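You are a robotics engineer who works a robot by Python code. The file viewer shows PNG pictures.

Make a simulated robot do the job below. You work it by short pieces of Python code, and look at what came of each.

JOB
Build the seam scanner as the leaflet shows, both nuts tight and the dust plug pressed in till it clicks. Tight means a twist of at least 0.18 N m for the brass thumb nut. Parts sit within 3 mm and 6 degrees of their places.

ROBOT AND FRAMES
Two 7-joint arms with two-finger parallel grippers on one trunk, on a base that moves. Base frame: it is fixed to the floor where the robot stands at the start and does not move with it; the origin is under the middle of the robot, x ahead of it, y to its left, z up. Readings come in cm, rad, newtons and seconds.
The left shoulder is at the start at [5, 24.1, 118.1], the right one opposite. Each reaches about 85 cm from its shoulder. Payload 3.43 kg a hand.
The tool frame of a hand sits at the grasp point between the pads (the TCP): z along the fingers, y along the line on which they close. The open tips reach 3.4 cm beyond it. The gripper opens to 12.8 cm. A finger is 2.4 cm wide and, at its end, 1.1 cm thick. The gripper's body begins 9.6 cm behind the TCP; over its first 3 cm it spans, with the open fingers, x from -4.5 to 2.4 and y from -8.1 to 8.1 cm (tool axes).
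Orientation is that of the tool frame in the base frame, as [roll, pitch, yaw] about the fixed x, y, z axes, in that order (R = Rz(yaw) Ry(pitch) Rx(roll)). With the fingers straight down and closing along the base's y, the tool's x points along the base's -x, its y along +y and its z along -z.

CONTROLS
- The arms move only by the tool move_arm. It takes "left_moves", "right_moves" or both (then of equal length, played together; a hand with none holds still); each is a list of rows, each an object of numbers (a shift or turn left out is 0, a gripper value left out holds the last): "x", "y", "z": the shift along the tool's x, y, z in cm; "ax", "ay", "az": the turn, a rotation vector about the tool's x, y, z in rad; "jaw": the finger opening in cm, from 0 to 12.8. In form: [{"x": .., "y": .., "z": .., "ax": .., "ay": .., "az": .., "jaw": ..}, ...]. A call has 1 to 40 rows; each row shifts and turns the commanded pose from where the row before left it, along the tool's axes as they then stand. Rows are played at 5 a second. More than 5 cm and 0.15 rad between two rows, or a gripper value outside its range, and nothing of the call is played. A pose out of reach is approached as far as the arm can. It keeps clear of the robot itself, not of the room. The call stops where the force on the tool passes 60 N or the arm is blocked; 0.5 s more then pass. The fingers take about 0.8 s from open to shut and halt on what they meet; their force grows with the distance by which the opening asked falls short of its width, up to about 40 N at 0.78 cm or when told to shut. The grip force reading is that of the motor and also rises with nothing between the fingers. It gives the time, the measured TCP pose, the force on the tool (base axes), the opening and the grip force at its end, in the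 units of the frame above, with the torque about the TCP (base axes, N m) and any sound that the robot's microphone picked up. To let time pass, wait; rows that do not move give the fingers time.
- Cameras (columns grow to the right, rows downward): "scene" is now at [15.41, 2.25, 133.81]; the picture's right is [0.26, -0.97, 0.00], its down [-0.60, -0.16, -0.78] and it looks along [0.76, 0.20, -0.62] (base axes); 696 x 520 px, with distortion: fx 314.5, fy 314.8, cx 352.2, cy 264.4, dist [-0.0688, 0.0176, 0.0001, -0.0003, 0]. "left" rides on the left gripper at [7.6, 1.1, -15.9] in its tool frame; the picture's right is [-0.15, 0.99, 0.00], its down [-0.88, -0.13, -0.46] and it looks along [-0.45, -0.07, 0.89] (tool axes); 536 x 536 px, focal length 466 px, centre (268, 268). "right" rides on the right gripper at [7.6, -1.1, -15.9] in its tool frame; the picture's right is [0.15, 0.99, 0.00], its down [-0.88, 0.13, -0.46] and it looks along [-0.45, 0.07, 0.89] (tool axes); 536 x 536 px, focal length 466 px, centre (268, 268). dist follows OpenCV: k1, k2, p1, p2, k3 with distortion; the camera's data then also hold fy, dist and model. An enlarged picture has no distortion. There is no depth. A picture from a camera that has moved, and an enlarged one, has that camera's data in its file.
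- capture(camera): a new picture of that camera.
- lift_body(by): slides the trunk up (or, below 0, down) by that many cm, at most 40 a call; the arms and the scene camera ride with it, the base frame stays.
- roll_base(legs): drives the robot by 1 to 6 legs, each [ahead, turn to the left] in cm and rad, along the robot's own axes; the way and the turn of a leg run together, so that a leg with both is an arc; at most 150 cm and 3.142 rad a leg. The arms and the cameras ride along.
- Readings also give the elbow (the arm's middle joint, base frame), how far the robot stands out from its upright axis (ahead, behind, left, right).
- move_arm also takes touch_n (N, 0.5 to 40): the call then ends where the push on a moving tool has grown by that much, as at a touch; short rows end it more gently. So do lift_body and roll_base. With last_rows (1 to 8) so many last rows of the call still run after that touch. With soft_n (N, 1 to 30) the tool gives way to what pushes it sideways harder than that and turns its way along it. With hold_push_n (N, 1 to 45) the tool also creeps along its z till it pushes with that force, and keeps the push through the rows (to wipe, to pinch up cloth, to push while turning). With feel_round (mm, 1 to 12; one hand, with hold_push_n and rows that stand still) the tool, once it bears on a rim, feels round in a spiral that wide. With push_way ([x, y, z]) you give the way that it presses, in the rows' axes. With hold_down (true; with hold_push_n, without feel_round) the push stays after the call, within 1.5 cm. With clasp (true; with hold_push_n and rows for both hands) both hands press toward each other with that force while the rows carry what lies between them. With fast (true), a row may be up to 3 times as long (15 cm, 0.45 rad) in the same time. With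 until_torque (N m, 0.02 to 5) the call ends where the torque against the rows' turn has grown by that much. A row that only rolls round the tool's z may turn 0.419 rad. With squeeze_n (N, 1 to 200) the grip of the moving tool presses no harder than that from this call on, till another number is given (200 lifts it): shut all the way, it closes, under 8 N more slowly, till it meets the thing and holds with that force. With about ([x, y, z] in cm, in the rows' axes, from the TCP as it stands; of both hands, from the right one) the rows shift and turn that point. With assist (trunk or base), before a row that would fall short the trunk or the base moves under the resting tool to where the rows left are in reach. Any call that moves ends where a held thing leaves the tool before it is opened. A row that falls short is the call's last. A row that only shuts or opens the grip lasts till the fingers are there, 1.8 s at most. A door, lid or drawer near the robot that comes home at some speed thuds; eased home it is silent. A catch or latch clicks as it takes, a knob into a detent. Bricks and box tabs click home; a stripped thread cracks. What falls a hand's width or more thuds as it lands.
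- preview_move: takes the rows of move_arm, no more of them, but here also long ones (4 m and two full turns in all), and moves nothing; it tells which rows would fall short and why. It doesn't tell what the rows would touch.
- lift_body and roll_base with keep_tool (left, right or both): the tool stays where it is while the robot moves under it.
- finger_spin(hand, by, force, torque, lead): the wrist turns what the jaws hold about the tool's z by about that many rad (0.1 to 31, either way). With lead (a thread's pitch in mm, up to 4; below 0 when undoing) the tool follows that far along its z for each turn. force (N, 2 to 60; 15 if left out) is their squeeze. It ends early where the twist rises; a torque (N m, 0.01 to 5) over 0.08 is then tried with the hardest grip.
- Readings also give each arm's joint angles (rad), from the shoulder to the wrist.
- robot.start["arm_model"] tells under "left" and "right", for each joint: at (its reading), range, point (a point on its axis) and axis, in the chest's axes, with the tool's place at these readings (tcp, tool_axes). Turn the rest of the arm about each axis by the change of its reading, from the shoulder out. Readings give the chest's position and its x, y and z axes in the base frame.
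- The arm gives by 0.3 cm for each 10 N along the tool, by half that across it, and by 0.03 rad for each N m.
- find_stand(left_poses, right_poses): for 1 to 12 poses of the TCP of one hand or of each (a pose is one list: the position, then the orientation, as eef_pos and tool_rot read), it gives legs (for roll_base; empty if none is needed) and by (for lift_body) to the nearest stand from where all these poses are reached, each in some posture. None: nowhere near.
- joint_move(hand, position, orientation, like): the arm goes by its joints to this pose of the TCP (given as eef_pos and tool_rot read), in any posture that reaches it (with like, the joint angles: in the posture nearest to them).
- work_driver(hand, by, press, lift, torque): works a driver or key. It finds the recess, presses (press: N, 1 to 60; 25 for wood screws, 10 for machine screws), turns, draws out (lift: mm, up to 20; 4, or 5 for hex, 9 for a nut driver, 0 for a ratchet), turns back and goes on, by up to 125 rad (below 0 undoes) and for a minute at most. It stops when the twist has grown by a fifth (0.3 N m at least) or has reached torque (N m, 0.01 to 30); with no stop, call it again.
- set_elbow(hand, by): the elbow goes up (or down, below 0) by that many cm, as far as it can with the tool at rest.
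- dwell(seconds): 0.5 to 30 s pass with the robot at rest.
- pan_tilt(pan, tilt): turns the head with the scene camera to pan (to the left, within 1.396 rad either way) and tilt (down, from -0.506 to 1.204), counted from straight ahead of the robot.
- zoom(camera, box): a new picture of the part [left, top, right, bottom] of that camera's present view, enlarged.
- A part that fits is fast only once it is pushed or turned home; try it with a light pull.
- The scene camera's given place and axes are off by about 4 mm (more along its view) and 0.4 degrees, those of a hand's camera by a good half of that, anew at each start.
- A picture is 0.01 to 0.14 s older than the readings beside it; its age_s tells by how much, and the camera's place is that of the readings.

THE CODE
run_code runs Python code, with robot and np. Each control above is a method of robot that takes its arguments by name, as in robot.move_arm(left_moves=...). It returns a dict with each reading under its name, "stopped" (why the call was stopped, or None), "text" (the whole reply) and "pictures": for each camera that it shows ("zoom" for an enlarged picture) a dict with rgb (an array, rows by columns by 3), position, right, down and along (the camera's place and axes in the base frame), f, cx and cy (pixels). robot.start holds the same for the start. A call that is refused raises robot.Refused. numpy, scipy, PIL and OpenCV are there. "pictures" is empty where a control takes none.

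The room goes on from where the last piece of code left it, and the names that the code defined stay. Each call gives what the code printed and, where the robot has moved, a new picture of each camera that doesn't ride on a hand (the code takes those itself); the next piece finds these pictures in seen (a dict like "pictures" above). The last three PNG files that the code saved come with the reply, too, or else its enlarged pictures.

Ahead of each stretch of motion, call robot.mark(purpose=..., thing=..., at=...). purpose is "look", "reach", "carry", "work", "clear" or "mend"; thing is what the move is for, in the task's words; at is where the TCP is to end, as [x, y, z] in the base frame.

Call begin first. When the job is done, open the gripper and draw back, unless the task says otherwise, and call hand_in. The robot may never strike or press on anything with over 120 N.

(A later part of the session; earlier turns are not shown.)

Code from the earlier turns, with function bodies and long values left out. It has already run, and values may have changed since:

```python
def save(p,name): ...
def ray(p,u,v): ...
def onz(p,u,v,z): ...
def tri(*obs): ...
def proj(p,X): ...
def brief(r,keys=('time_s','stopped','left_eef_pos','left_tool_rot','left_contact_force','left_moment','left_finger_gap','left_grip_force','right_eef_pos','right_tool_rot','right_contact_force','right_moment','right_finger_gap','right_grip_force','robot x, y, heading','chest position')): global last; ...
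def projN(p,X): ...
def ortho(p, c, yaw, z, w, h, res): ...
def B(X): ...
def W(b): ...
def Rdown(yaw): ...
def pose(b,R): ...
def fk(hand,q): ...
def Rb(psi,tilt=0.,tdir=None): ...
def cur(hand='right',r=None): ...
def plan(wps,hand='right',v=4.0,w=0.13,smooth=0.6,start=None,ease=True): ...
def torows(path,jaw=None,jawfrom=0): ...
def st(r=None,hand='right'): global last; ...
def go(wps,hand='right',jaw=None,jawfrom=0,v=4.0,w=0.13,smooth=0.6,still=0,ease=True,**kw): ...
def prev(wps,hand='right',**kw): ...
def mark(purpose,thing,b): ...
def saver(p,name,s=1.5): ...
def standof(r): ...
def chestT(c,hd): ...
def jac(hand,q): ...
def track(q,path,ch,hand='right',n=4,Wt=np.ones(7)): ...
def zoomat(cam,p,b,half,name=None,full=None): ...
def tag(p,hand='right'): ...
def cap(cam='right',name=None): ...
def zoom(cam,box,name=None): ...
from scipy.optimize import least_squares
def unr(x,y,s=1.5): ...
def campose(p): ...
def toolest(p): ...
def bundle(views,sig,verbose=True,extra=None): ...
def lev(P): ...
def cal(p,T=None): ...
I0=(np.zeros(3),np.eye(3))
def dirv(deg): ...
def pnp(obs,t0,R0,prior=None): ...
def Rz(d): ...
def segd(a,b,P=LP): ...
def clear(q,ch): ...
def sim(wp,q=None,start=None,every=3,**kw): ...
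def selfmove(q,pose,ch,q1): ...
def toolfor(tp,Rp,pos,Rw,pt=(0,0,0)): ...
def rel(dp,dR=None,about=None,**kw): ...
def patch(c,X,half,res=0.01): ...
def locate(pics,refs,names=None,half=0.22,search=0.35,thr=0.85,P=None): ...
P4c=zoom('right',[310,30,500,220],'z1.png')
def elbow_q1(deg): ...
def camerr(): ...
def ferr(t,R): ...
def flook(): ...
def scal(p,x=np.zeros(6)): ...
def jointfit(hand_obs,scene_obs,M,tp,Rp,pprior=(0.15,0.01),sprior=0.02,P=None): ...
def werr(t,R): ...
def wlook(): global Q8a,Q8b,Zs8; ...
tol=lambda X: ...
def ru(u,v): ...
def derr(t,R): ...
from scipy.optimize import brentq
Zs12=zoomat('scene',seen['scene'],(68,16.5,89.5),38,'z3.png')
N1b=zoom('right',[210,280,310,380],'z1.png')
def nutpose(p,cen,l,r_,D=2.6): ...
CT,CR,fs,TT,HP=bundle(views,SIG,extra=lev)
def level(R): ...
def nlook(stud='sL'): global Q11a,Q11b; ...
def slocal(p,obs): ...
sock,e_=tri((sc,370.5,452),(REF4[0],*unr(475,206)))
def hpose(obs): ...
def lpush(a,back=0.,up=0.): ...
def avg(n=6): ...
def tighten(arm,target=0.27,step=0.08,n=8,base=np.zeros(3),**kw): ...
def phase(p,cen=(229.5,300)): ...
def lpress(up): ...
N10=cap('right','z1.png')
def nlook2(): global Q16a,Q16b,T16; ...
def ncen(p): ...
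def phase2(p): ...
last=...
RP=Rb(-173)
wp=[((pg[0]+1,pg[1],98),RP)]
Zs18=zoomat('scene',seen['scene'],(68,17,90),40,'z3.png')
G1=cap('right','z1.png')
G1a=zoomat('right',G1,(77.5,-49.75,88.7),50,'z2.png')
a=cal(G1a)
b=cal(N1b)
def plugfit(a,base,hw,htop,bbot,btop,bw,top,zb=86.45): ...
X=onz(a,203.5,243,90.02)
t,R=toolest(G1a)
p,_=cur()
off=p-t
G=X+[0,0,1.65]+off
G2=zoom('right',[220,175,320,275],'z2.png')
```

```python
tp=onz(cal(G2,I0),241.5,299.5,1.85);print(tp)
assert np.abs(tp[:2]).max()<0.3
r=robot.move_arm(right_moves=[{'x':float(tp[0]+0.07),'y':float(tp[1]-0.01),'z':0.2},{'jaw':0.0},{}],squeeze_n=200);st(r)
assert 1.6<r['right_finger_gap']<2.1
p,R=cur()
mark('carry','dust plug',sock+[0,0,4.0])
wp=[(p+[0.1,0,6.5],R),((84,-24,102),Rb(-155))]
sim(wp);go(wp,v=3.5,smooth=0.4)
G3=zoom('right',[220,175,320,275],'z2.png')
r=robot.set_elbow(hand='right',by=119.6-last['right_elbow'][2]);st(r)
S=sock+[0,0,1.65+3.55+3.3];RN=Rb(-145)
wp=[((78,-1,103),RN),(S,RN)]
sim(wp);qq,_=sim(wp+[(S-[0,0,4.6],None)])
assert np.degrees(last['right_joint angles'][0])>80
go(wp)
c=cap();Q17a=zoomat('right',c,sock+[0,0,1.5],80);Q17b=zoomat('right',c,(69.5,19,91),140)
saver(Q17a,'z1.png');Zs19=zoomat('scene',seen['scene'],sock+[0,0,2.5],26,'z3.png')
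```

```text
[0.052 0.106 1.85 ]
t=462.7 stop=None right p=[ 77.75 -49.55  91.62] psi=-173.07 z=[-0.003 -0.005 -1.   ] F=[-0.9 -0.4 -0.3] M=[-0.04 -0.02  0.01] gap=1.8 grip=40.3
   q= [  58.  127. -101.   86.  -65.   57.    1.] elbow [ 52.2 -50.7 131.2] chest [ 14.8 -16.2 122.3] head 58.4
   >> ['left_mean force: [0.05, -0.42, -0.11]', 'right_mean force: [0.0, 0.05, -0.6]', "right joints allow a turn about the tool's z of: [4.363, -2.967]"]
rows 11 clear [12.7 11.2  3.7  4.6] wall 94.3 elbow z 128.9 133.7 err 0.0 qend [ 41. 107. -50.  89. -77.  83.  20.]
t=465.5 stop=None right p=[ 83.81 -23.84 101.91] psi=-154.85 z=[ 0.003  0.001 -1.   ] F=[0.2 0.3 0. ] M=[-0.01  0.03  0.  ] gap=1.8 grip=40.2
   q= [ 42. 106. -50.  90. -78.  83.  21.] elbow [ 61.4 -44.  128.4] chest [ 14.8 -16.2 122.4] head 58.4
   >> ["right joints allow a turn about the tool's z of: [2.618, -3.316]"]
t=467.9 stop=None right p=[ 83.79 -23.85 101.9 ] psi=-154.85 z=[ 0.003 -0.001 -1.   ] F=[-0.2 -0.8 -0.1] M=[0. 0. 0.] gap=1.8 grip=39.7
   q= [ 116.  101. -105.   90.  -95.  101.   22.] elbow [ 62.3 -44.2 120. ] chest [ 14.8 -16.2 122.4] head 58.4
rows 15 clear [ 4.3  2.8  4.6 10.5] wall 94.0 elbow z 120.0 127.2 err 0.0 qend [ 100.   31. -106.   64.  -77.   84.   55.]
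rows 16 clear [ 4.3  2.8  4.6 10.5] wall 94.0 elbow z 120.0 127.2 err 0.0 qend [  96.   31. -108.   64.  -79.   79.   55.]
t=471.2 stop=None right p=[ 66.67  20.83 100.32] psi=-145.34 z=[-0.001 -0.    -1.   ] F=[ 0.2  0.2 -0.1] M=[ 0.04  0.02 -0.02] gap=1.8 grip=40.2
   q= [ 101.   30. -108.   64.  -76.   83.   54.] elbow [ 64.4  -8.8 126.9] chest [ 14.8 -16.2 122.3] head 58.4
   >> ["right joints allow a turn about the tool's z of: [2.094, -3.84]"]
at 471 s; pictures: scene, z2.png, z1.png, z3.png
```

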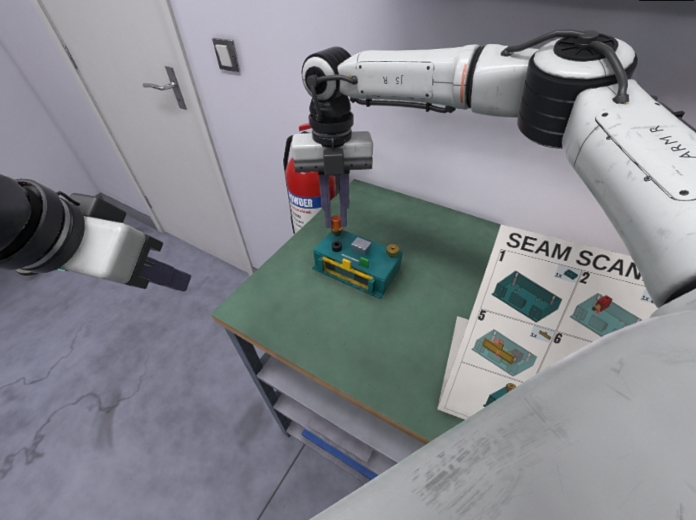

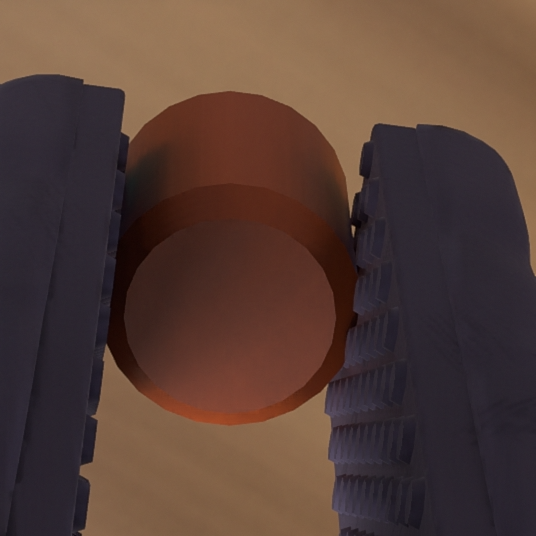

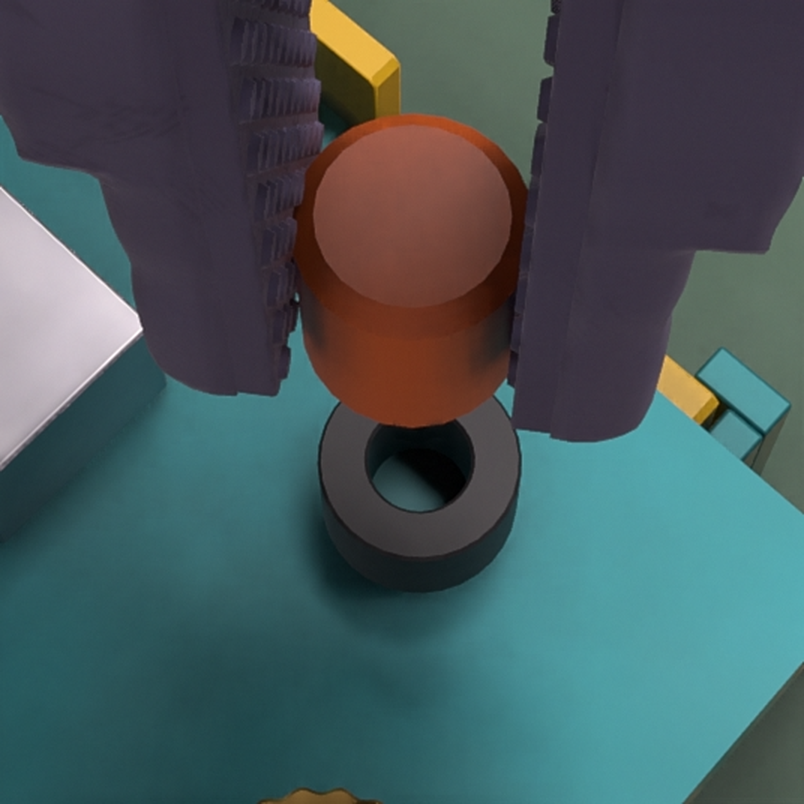

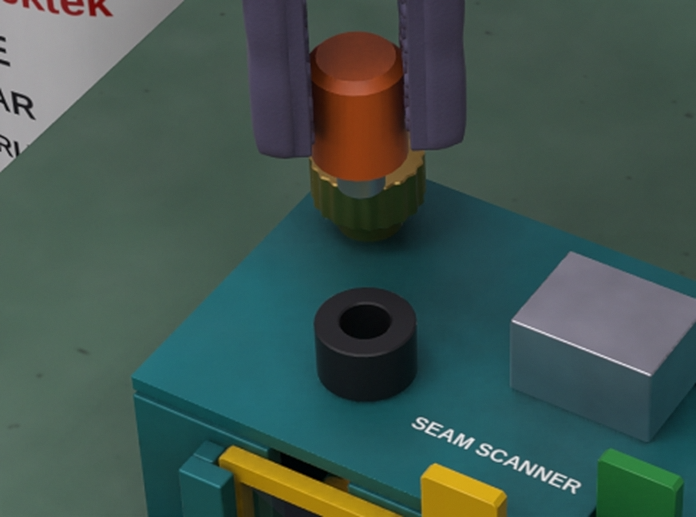

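```python
T17=toolest(Q17a);REF6=[cal(Q17a,T17),cal(Q17b,T17)];a=REF6[0];t,R=T17
SK=onz(a,*unr(420,461),91.61);kFL=onz(a,*unr(166,384),90.21);gf=onz(a,*unr(723,348),89.52);print(SK,sock,kFL,gf)
sc=slocal(Zs19,[(SK,(366,321.5)),(kFL,(511,388)),(gf,(208,486))])
X,e_=tri((sc,356,56.5),(a,*unr(412,215)));tp=R.T@(X-t);print(X-SK,e_,tp)
for h in (2.3,2.4): print('pred body bottom',np.array(ru(*proj(a,t+R@(tp+[0.99,-0.14,h])))).round(1),proj(sc,t+R@(tp+[-1,0,h])).round(1))
for h in (3.3,3.5): print('pred stem',proj(sc,t+R@(tp+[-0.57,0,h])).round(1))
X6={}
for n,(uv,z_) in dict(g1=((723,348),89.52),g2=((791,405),89.52),g3=((765,435),89.52),g4=((742,458),89.52)).items(): X6[n]=onz(a,*unr(*uv),z_)
X6['nut']=np.array([70.8,23.55,92.2]);X6['kBL']=kFL+[2.55,0,2.0];X6['kBR']=kFL+[2.55,-3.35,2.0];X6['lFL']=np.array([63.75,25.25,90.21]);X6['lBL']=HP['lBL']
e=t+R@(tp+[0,0,3.5])-SK;print(e)
assert np.abs(e[:2]).max()<0.5 and abs(tp[2]-1.65)<0.3
rel([-e[0],-e[1],-e[2]+0.35],v=1.2)
def plook():
    global Q18a,Zs20
    c=cap();Q18a=zoomat('right',c,(67,23,90.5),120);b=zoomat('right',c,(69,16.5,91),120)
    t,R=locate([Q18a,b],REF6,P=X6,half=0.3,thr=0.8);e=t+R@(tp+[0,0,3.5])-SK;print(e,R[:,2]);saver(Q18a,'z1.png')
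    Zs20=zoomat('scene',seen['scene'],SK+[0,0,1.8],20,'z3.png');return e
e=plook()
```

```text
[66.556 20.777 91.61 ] [66.661 20.921 91.611] [67.543 17.697 90.21 ] [62.581 22.074 89.52 ]
   scene res [-4.5 -1.4  0.9  2.6  3.7 -1.2]
[ 0.124 -0.041  6.86 ] [0.019, 0.019] [-0.086  0.055  1.812]
pred body bottom [409.9 421.2] [361.6 181. ]
pred body bottom [409.9 424.7] [361.8 184.9]
pred stem [362.2 205.6]
pred stem [362.5 213.2]
[ 0.119 -0.046  3.36 ]
t=472.5 stop=None right p=[66.81 20.95 97.16] psi=-145.22 z=[-0.001 -0.    -1.   ] F=[-0.2  0.2  0.1] M=[-0.02  0.04  0.  ] gap=1.8 grip=40.3
   q= [  98.   30. -109.   63.  -77.   80.   54.] elbow [ 64.5  -8.6 125.8] chest [ 14.8 -16.2 122.3] head 58.4
   >> ["right joints allow a turn about the tool's z of: [2.094, -3.84]"]
[('g3', 0.99, [0.1, 0.07]), ('g4', 0.99, [0.07, 0.07]), ('nut', 0.96, [0.1, 0.07]), ('kBL', 0.99, [0.1, 0.07]), ('kBR', 0.98, [0.11, 0.07])] rej ['g1']
   corr [-0.097 -0.068 -0.004] [-0.144 -0.023 -0.209] rms 0.38
[0.061 0.015 0.276] [-0.001 -0.    -1.   ]
at 473 s; pictures: scene, z1.png, z3.png
```

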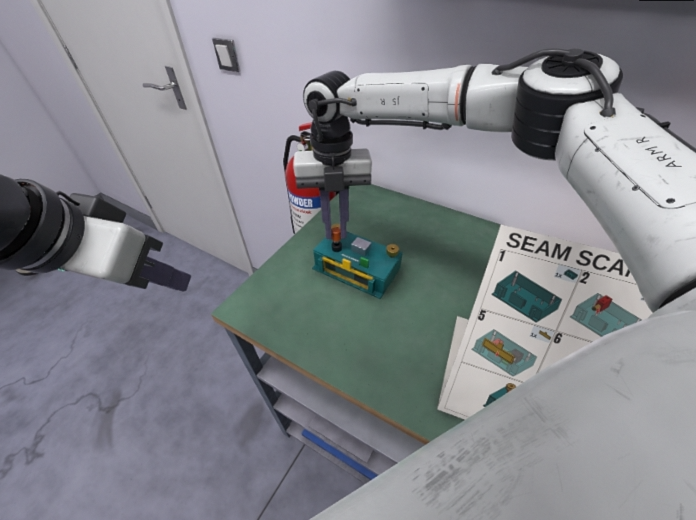

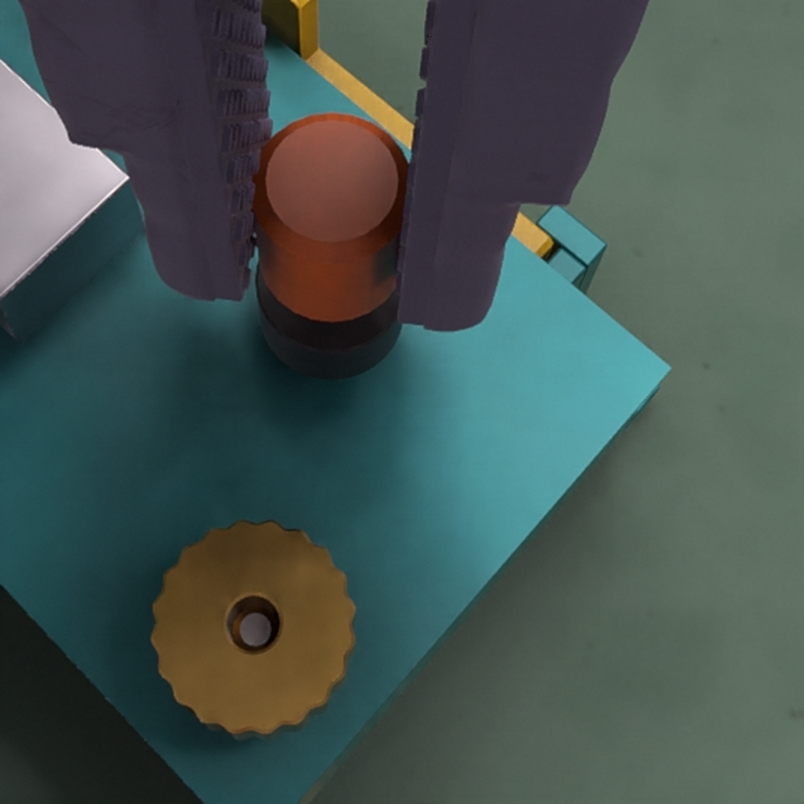

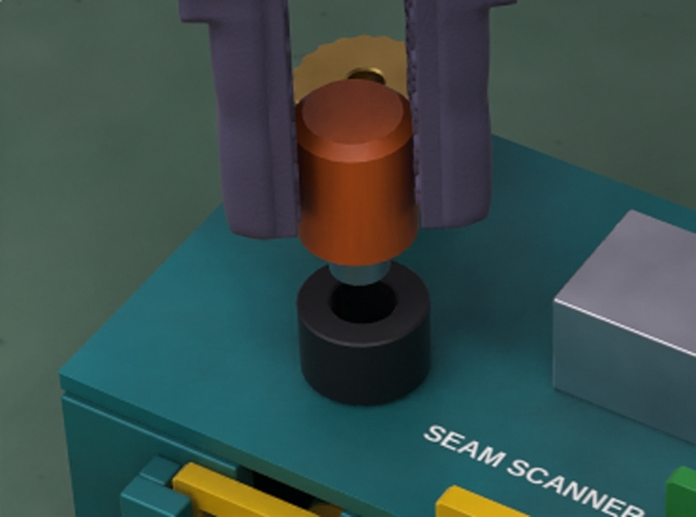

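```python
t,R=locate([Q18a],REF6,P=X6,half=0.3,thr=0.8);a=cal(Q18a,(t,R))
sc=slocal(Zs20,[(SK,(363.5,300.5))])
def circ(edges,r_,X0):
    def res(X):
        o=[]
        for c,uv in edges:
            P=onz(c,*uv,X[2]);o.append(np.linalg.norm((P-X)[:2])-r_)
        return np.array(o)
    s=least_squares(res,X0);print('   ',s.fun.round(3));return s.x
top,e_=tri((sc,353.5,111.5),(a,*unr(332,180.5)));print('top',top-SK,e_)
bb=circ([(a,unr(330,322)),(a,unr(280,301)),(a,unr(380,301)),(sc,(358,263.5)),(sc,(320,253)),(sc,(400,251))],1.0,top-[0,0,2.35]);print('body bottom',bb-SK)
so=circ([(a,unr(331,350)),(a,unr(257,283)),(sc,(363,343.5)),(sc,(297,301)),(sc,(431,301))],1.2,SK);print('socket',so-SK)
```

```text
[('g3', 0.99, [0.1, 0.07]), ('g4', 0.99, [0.07, 0.07]), ('nut', 0.96, [0.1, 0.07])] rej ['g1']
   corr [-0.089 -0.067 -0.001] [-0.1    0.037  0.043] rms 0.44
   scene res [-0.  0.]
top [0.1   0.078 3.907] [0.001, 0.001]
    [ 0.019 -0.012 -0.015  0.023 -0.014 -0.016]
body bottom [0.127 0.074 1.603]
    [ 0.02  -0.075  0.022 -0.125 -0.053]
socket [-0.083 -0.038  0.266]
at 473 s; pictures: none, as the robot has not moved
```

```python
tp=R.T@((top+bb+[0,0,2.3])/2-t);print(tp)
e=t+R@(tp+[0,0,3.1])-SK
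rel([-e[0],-e[1],-e[2]+0.25],v=0.3)
e=plook()
assert np.abs(e[:2]).max()<0.15
p,R=cur()
mark('work','dust plug',p-[0,0,1.1])
go([(p+[-e[0],-e[1],-0.05],R),(p+[-e[0],-e[1],-e[2]-1.2-0.3],R)],v=0.2,smooth=0.1,touch_n=8)
print('down',cur()[0]-p)
e=plook();print('gap under body',e[2]+1.2)
```

```text
[-0.018  0.031  1.687]
t=473.5 stop=None right p=[66.58 20.82 96.79] psi=-145.22 z=[-0.001 -0.    -1.   ] F=[-0.4 -0.3 -0.3] M=[0.   0.01 0.  ] gap=1.8 grip=39.7
   q= [  98.   30. -109.   64.  -77.   80.   55.] elbow [ 64.3  -8.8 125.3] chest [ 14.8 -16.2 122.3] head 58.4
   >> ["right joints allow a turn about the tool's z of: [2.094, -3.84]"]
[('g3', 0.99, [0.05, 0.0]), ('g4', 0.99, [0.01, 0.0]), ('nut', 0.97, [0.06, 0.0]), ('kBL', 0.98, [0.06, -0.03]), ('kBR', 0.99, [0.06, -0.03])] rej []
   corr [-0.059 -0.001 -0.049] [-0.011  0.013 -0.047] rms 0.49
[ 0.019 -0.01  -0.117] [-0.001 -0.    -1.   ]
t=476.0 stop=stopped in row 9 (right hand): the force on the tool changed by as much as was asked; the commanded pose now lies on the row's line, as far along as the tool got right p=[66.57 20.83 95.81] psi=-145.34 z=[ 0.001 -0.004 -1.   ] F=[ 1.1 -2.4  3.3] M=[-0.12  0.02  0.04] gap=1.8 grip=40.4
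   q= [  96.   30. -109.   63.  -78.   79.   55.] elbow [ 64.4  -8.6 124.7] chest [ 14.8 -16.2 122.3] head 58.4
   >> ["right joints allow a turn about the tool's z of: [2.094, -3.84]", 'heard: snap', "stopped in row 9 (right hand): the force on the tool changed by as much as was asked; the commanded pose now lies on the row's line, as far along as the tool got"]
down [-0.006  0.013 -0.98 ]
[('g3', 0.98, [0.05, 0.06]), ('g4', 0.99, [0.01, 0.05]), ('nut', 0.95, [0.08, 0.05]), ('kBL', 0.98, [0.07, 0.02]), ('kBR', 0.99, [0.07, -0.01])] rej []
   corr [-0.076 -0.057 -0.088] [-0.052 -0.007  0.074] rms 0.56
[ 0.005 -0.019 -1.061] [ 0.001 -0.004 -1.   ]
gap under body 0.13928120555473522
at 476 s; pictures: scene, z1.png, z3.png
```

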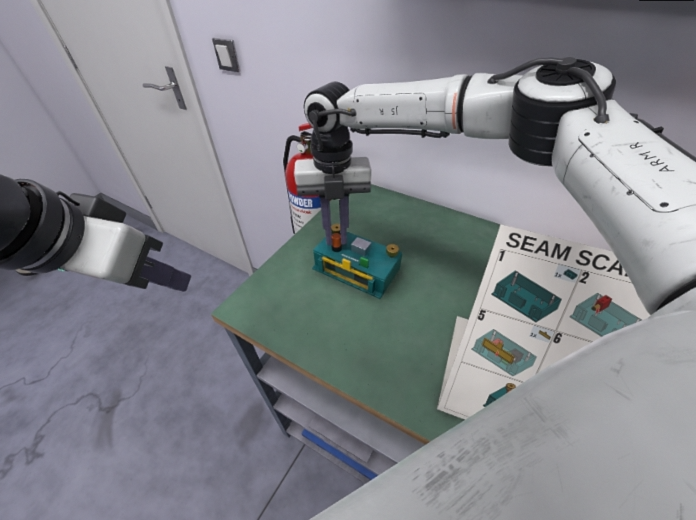

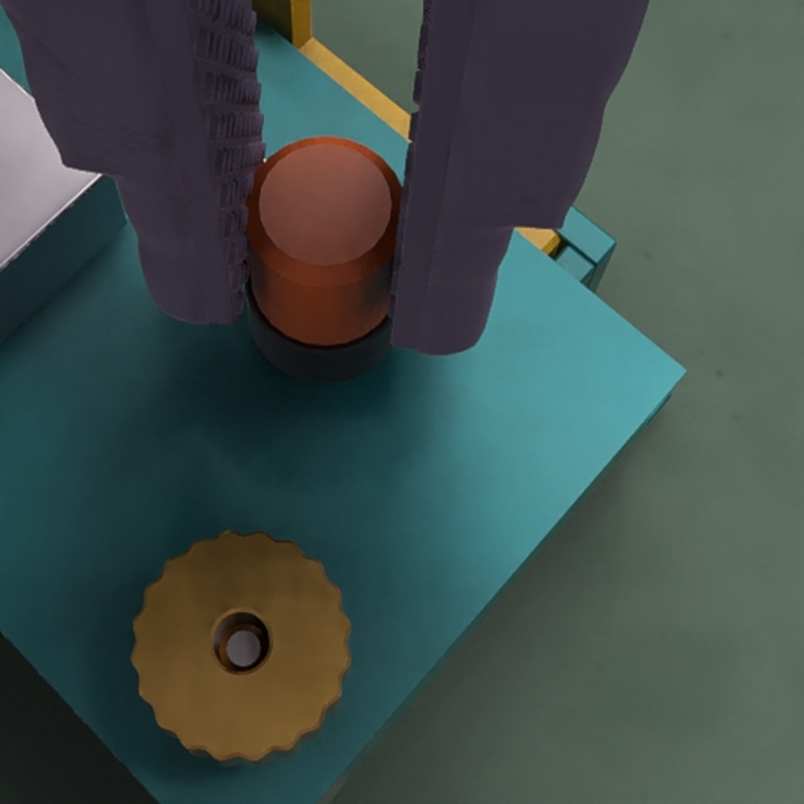

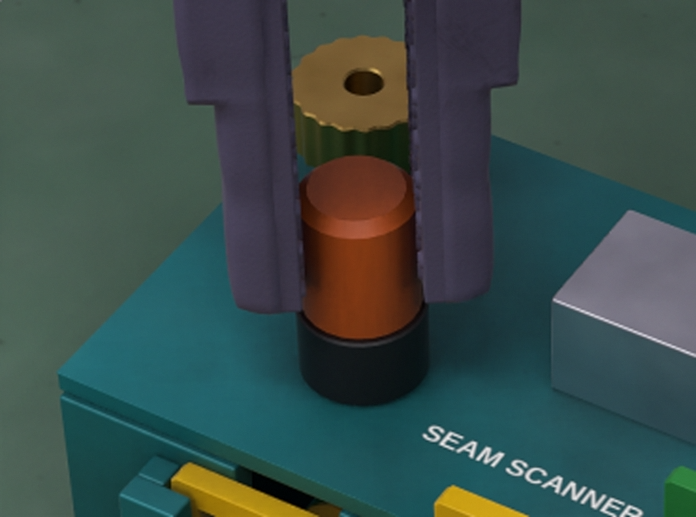

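```python
r=robot.move_arm(right_moves=[{'z':0.15},{'z':0.15},{},{}]);st(r)
e=plook()
Fz=r['right_mean force'][2]
up=0.03*(Fz+2.5)
r=robot.move_arm(right_moves=[{'z':-up/3}]*3+[{},{},{}]);st(r)
e=plook()
```

```text
t=476.8 stop=None right p=[66.58 20.83 95.81] psi=-145.34 z=[ 0.    -0.002 -1.   ] F=[ 0.1 -0.9  7.7] M=[-0.1   0.06  0.05] gap=1.8 grip=40.1
   q= [  96.   30. -109.   63.  -78.   79.   55.] elbow [ 64.   -8.5 124.9] chest [ 14.8 -16.2 122.3] head 58.4
   >> ['left_mean force: [0.41, -0.24, 0.28]', 'right_mean force: [0.83, -0.47, 6.19]', "right joints allow a turn about the tool's z of: [2.094, -3.84]"]
[('g3', 0.99, [0.05, 0.06]), ('g4', 0.98, [0.01, 0.06]), ('nut', 0.95, [0.08, 0.05]), ('kBL', 0.99, [0.07, 0.03]), ('kBR', 0.98, [0.07, -0.01])] rej []
   corr [-0.076 -0.059 -0.082] [-0.05  -0.013  0.088] rms 0.61
[ 0.006 -0.015 -1.052] [-0.    -0.002 -1.   ]
t=478.1 stop=None right p=[66.58 20.83 95.81] psi=-145.34 z=[ 0.    -0.002 -1.   ] F=[ 0.  -0.8  3.3] M=[-0.09  0.    0.02] gap=1.8 grip=40.1
   q= [  96.   30. -109.   64.  -78.   79.   55.] elbow [ 64.   -8.5 124.9] chest [ 14.8 -16.2 122.3] head 58.4
   >> ['left_mean force: [0.25, 0.25, -0.14]', 'right_mean force: [0.88, -0.15, 2.06]', "right joints allow a turn about the tool's z of: [2.094, -3.84]"]
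[('g3', 0.98, [0.05, 0.06]), ('g4', 0.99, [0.0, 0.05]), ('nut', 0.96, [0.08, 0.05]), ('kBL', 0.99, [0.07, 0.02]), ('kBR', 0.98, [0.07, -0.01])] rej []
   corr [-0.076 -0.057 -0.09 ] [-0.059 -0.023  0.056] rms 0.65
[ 0.005 -0.018 -1.061] [-0.    -0.002 -1.   ]
at 478 s; pictures: scene, z1.png, z3.png
```

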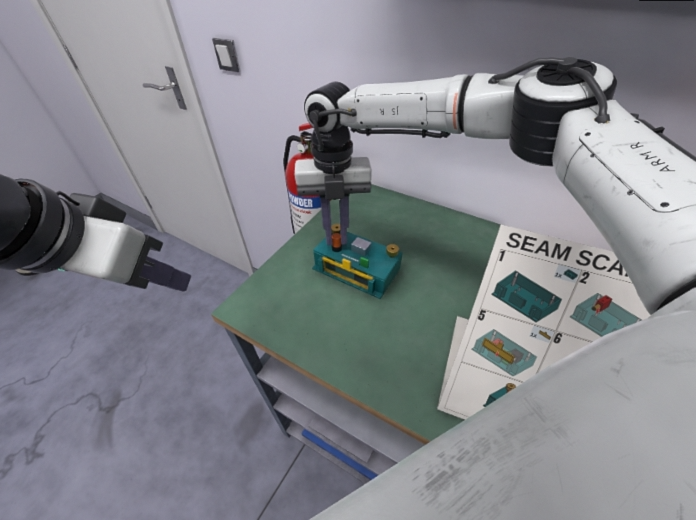

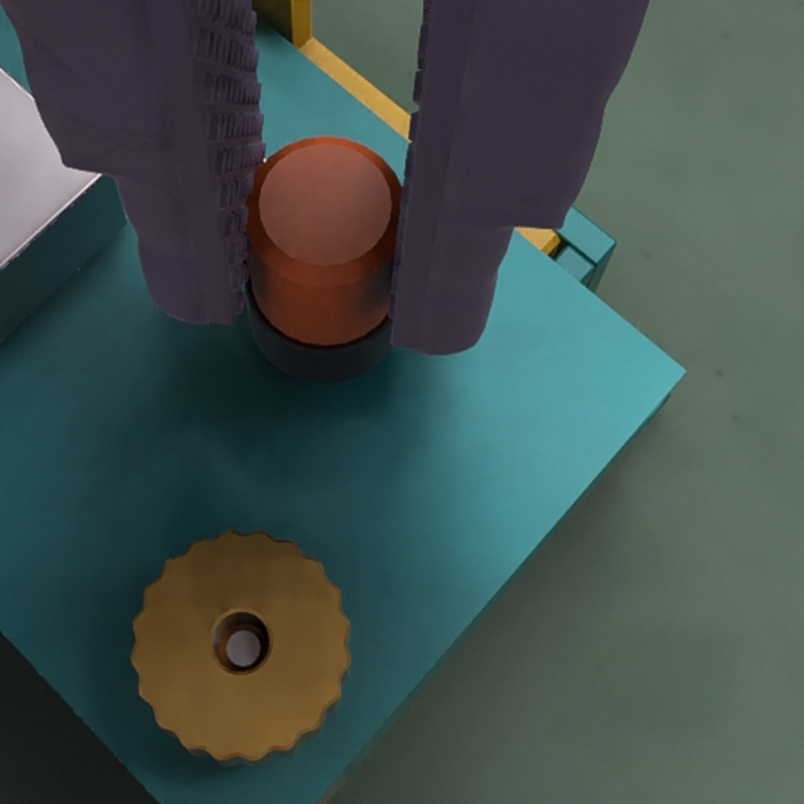

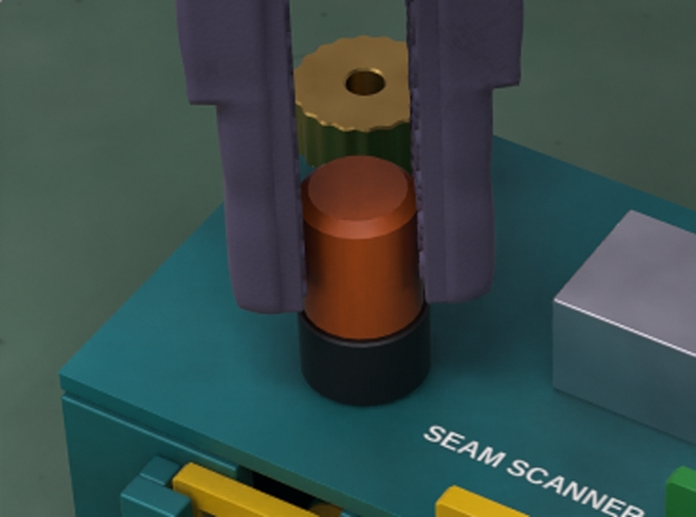

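```python
r=robot.move_arm(right_moves=[{'z':-0.09}]*3+[{},{},{}]);st(r)
e=plook()
```

```text
t=479.4 stop=None right p=[66.58 20.83 95.81] psi=-145.22 z=[-0.003 -0.003 -1.   ] F=[-1.2  0.6 -5.2] M=[-0.01  0.03  0.03] gap=1.8 grip=40.3
   q= [  97.   30. -109.   64.  -78.   79.   55.] elbow [ 64.   -8.5 124.9] chest [ 14.8 -16.2 122.3] head 58.4
   >> ['left_mean force: [-0.06, 0.05, -0.04]', 'right_mean force: [-0.43, 0.7, -4.67]', "right joints allow a turn about the tool's z of: [2.094, -3.84]"]
[('g3', 0.99, [0.03, 0.04]), ('g4', 0.99, [-0.01, 0.04]), ('nut', 0.96, [0.06, 0.05]), ('kBL', 0.99, [0.06, 0.02]), ('kBR', 0.97, [0.06, -0.02])] rej []
   corr [-0.061 -0.051 -0.088] [ 0.001 -0.055 -0.21 ] rms 0.61
[ 0.006 -0.019 -1.056] [-0.002 -0.003 -1.   ]
at 479 s; pictures: scene, z1.png, z3.png
```

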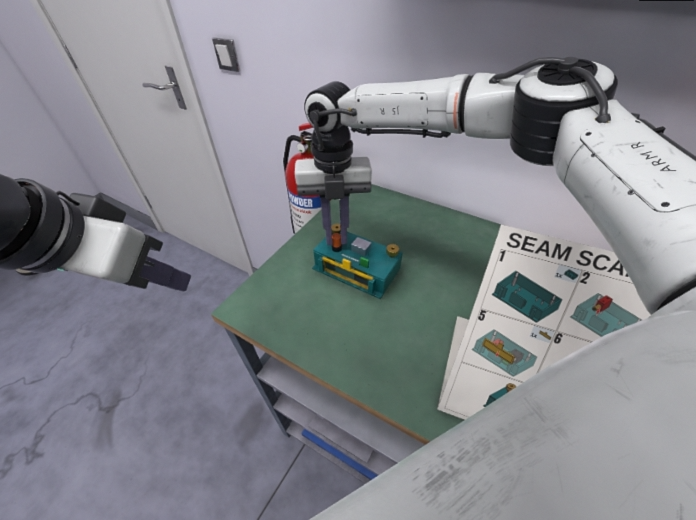

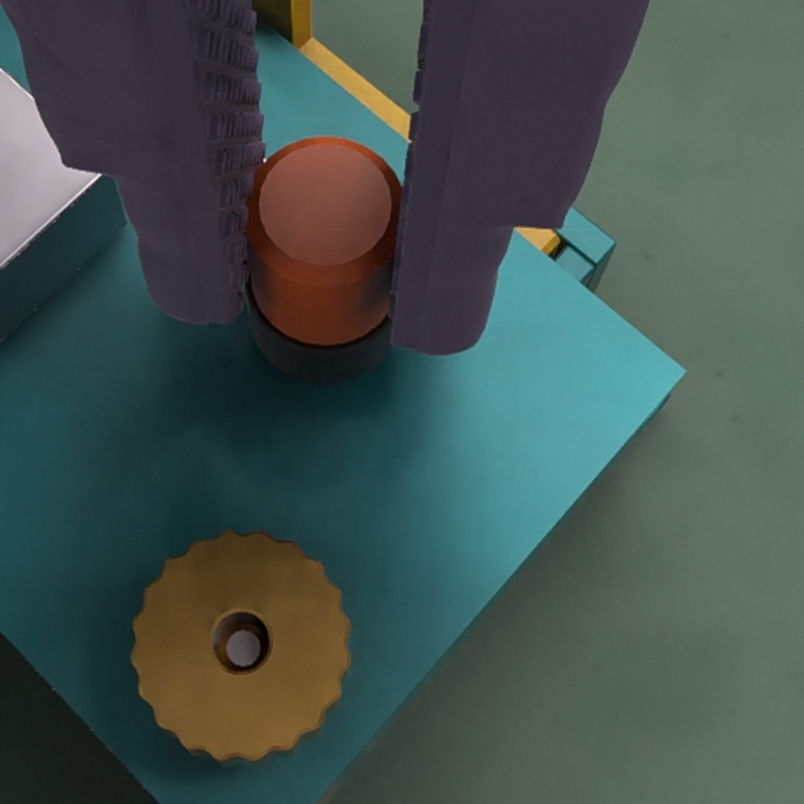

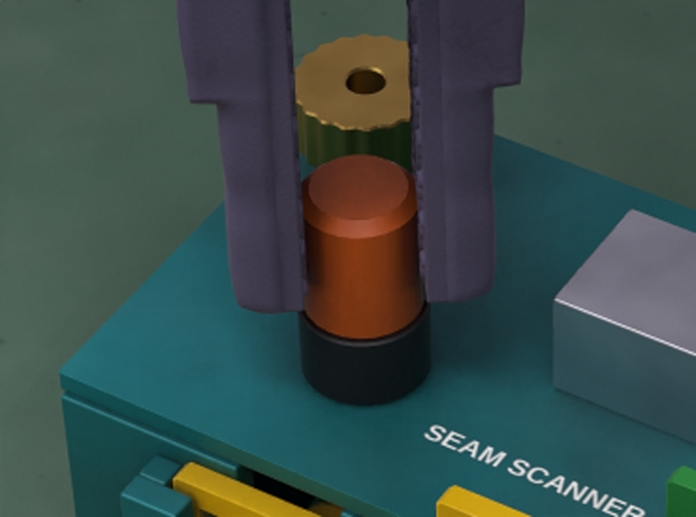

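```python
p,R=cur()
mark('clear','dust plug',(58,12,108))
r=robot.move_arm(right_moves=[{'z':0.18},{'jaw':3.6},{},{}]);st(r)
assert r['right_finger_gap']>3.0
wp=[(p+[0,0,5.5],R),((58,12,108),R)]
sim(wp)
rowsR=torows(plan(wp,v=3,smooth=0.4),jaw=8.0,jawfrom=3)
r=robot.move_arm(right_moves=rowsR,left_moves=[{'jaw':8.0} for _ in rowsR]);st(r)
Sf=cap('scene');Zf=zoomat('scene',Sf,(68,16.7,90),40,'z1.png')
c=cap();Qf=zoomat('right',c,(67.5,16.7,90),190,'z2.png')
cl=cap('left');zl_=zoomat('left',cl,(66,16.7,89),130);saver(zl_,'z3.png')
print(hpose([(scal(Zs18),HP[k],uv) for k,uv in dict(cFL=(83,238),cFR=(541,427),cBR=(658,251)).items()]),hpose([(scal(Zs12),HP[k],uv) for k,uv in dict(cFL=(51,213),cFR=(534,409),cBR=(654,225)).items()]))
```

```text
t=480.9 stop=None right p=[66.6  20.86 95.85] psi=-144.71 z=[-0.001 -0.    -1.   ] F=[-0.1 -0.2  0.2] M=[ 0.01 -0.04  0.  ] gap=3.62 grip=0.0
   q= [  96.   30. -109.   63.  -78.   79.   54.] elbow [ 64.   -8.5 124.9] chest [ 14.8 -16.2 122.3] head 58.4
   >> ['left_mean force: [0.29, 0.05, -0.14]', 'right_mean force: [-0.2, 0.46, 0.01]', "right joints allow a turn about the tool's z of: [2.094, -3.84]"]
rows 7 clear [ 7.7  6.5  8.5 13.2] wall 76.1 elbow z 124.9 131.4 err 0.0 qend [ 114.   44. -105.   99.  -73.   89.   75.]
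t=483.1 stop=None right p=[ 57.95  11.88 108.1 ] psi=-145.68 z=[-0.003 -0.    -1.   ] F=[-0.7  0.4  0.1] M=[0.01 0.04 0.01] gap=8.02 grip=0.2
   q= [ 114.   44. -105.   99.  -73.   89.   76.] elbow [ 66.6 -16.9 131.3] chest [ 14.8 -16.2 122.3] head 58.4
   >> ["left joints allow a turn about the tool's z of: [3.665, -2.618]", "right joints allow a turn about the tool's z of: [1.745, -4.363]"]
   res [ 1.5  0.7 -0.4 -0.5 -1.1  0.3]
   res [ 2.7  1.4 -1.3 -0.3 -1.3 -0.3]
[ 0.865  0.076 -1.032] [ 1.001  0.238 -0.633]
at 483 s; pictures: scene, z1.png, z2.png, z3.png
```

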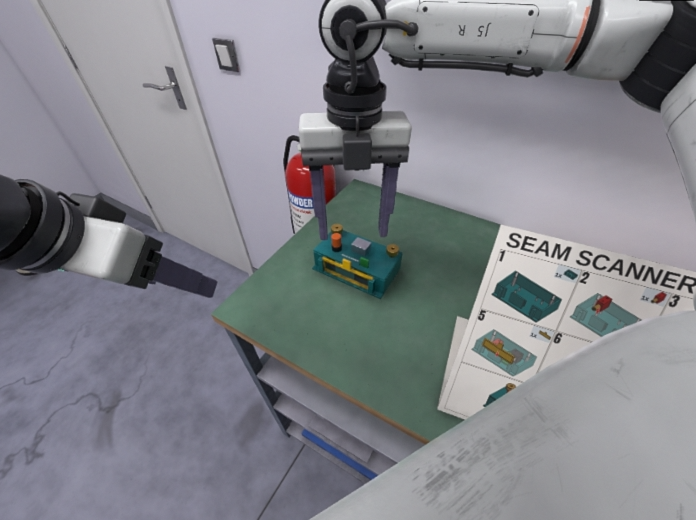

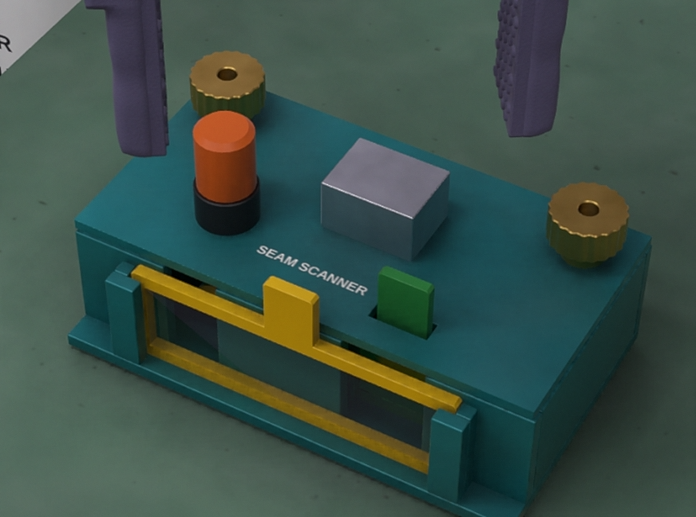

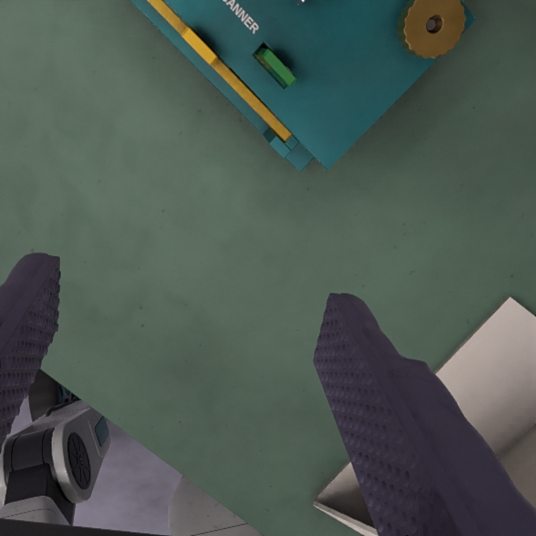

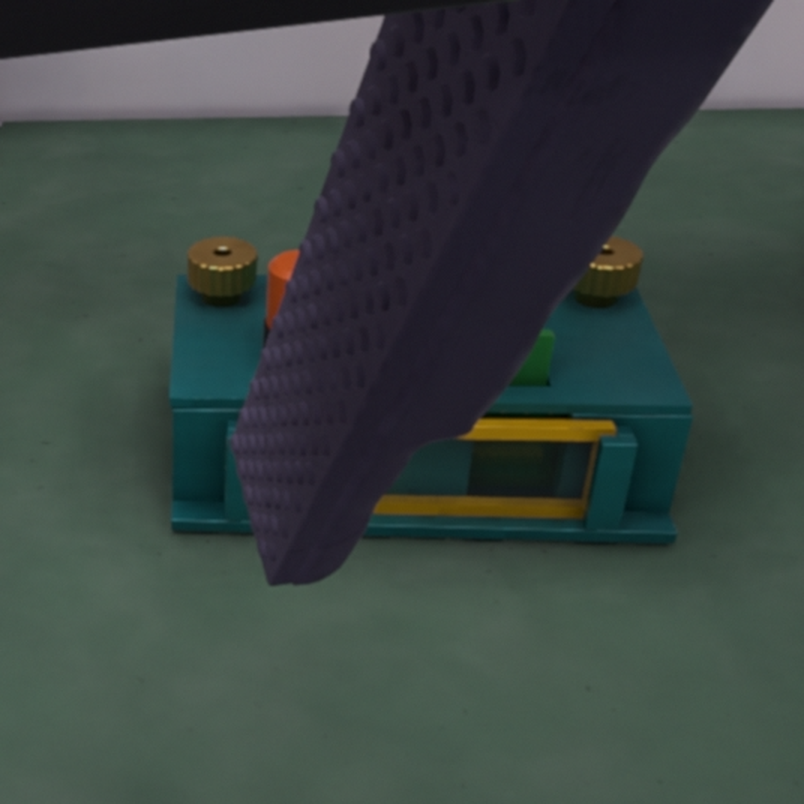

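Request:
hand_in()

```text
Handed in.
```

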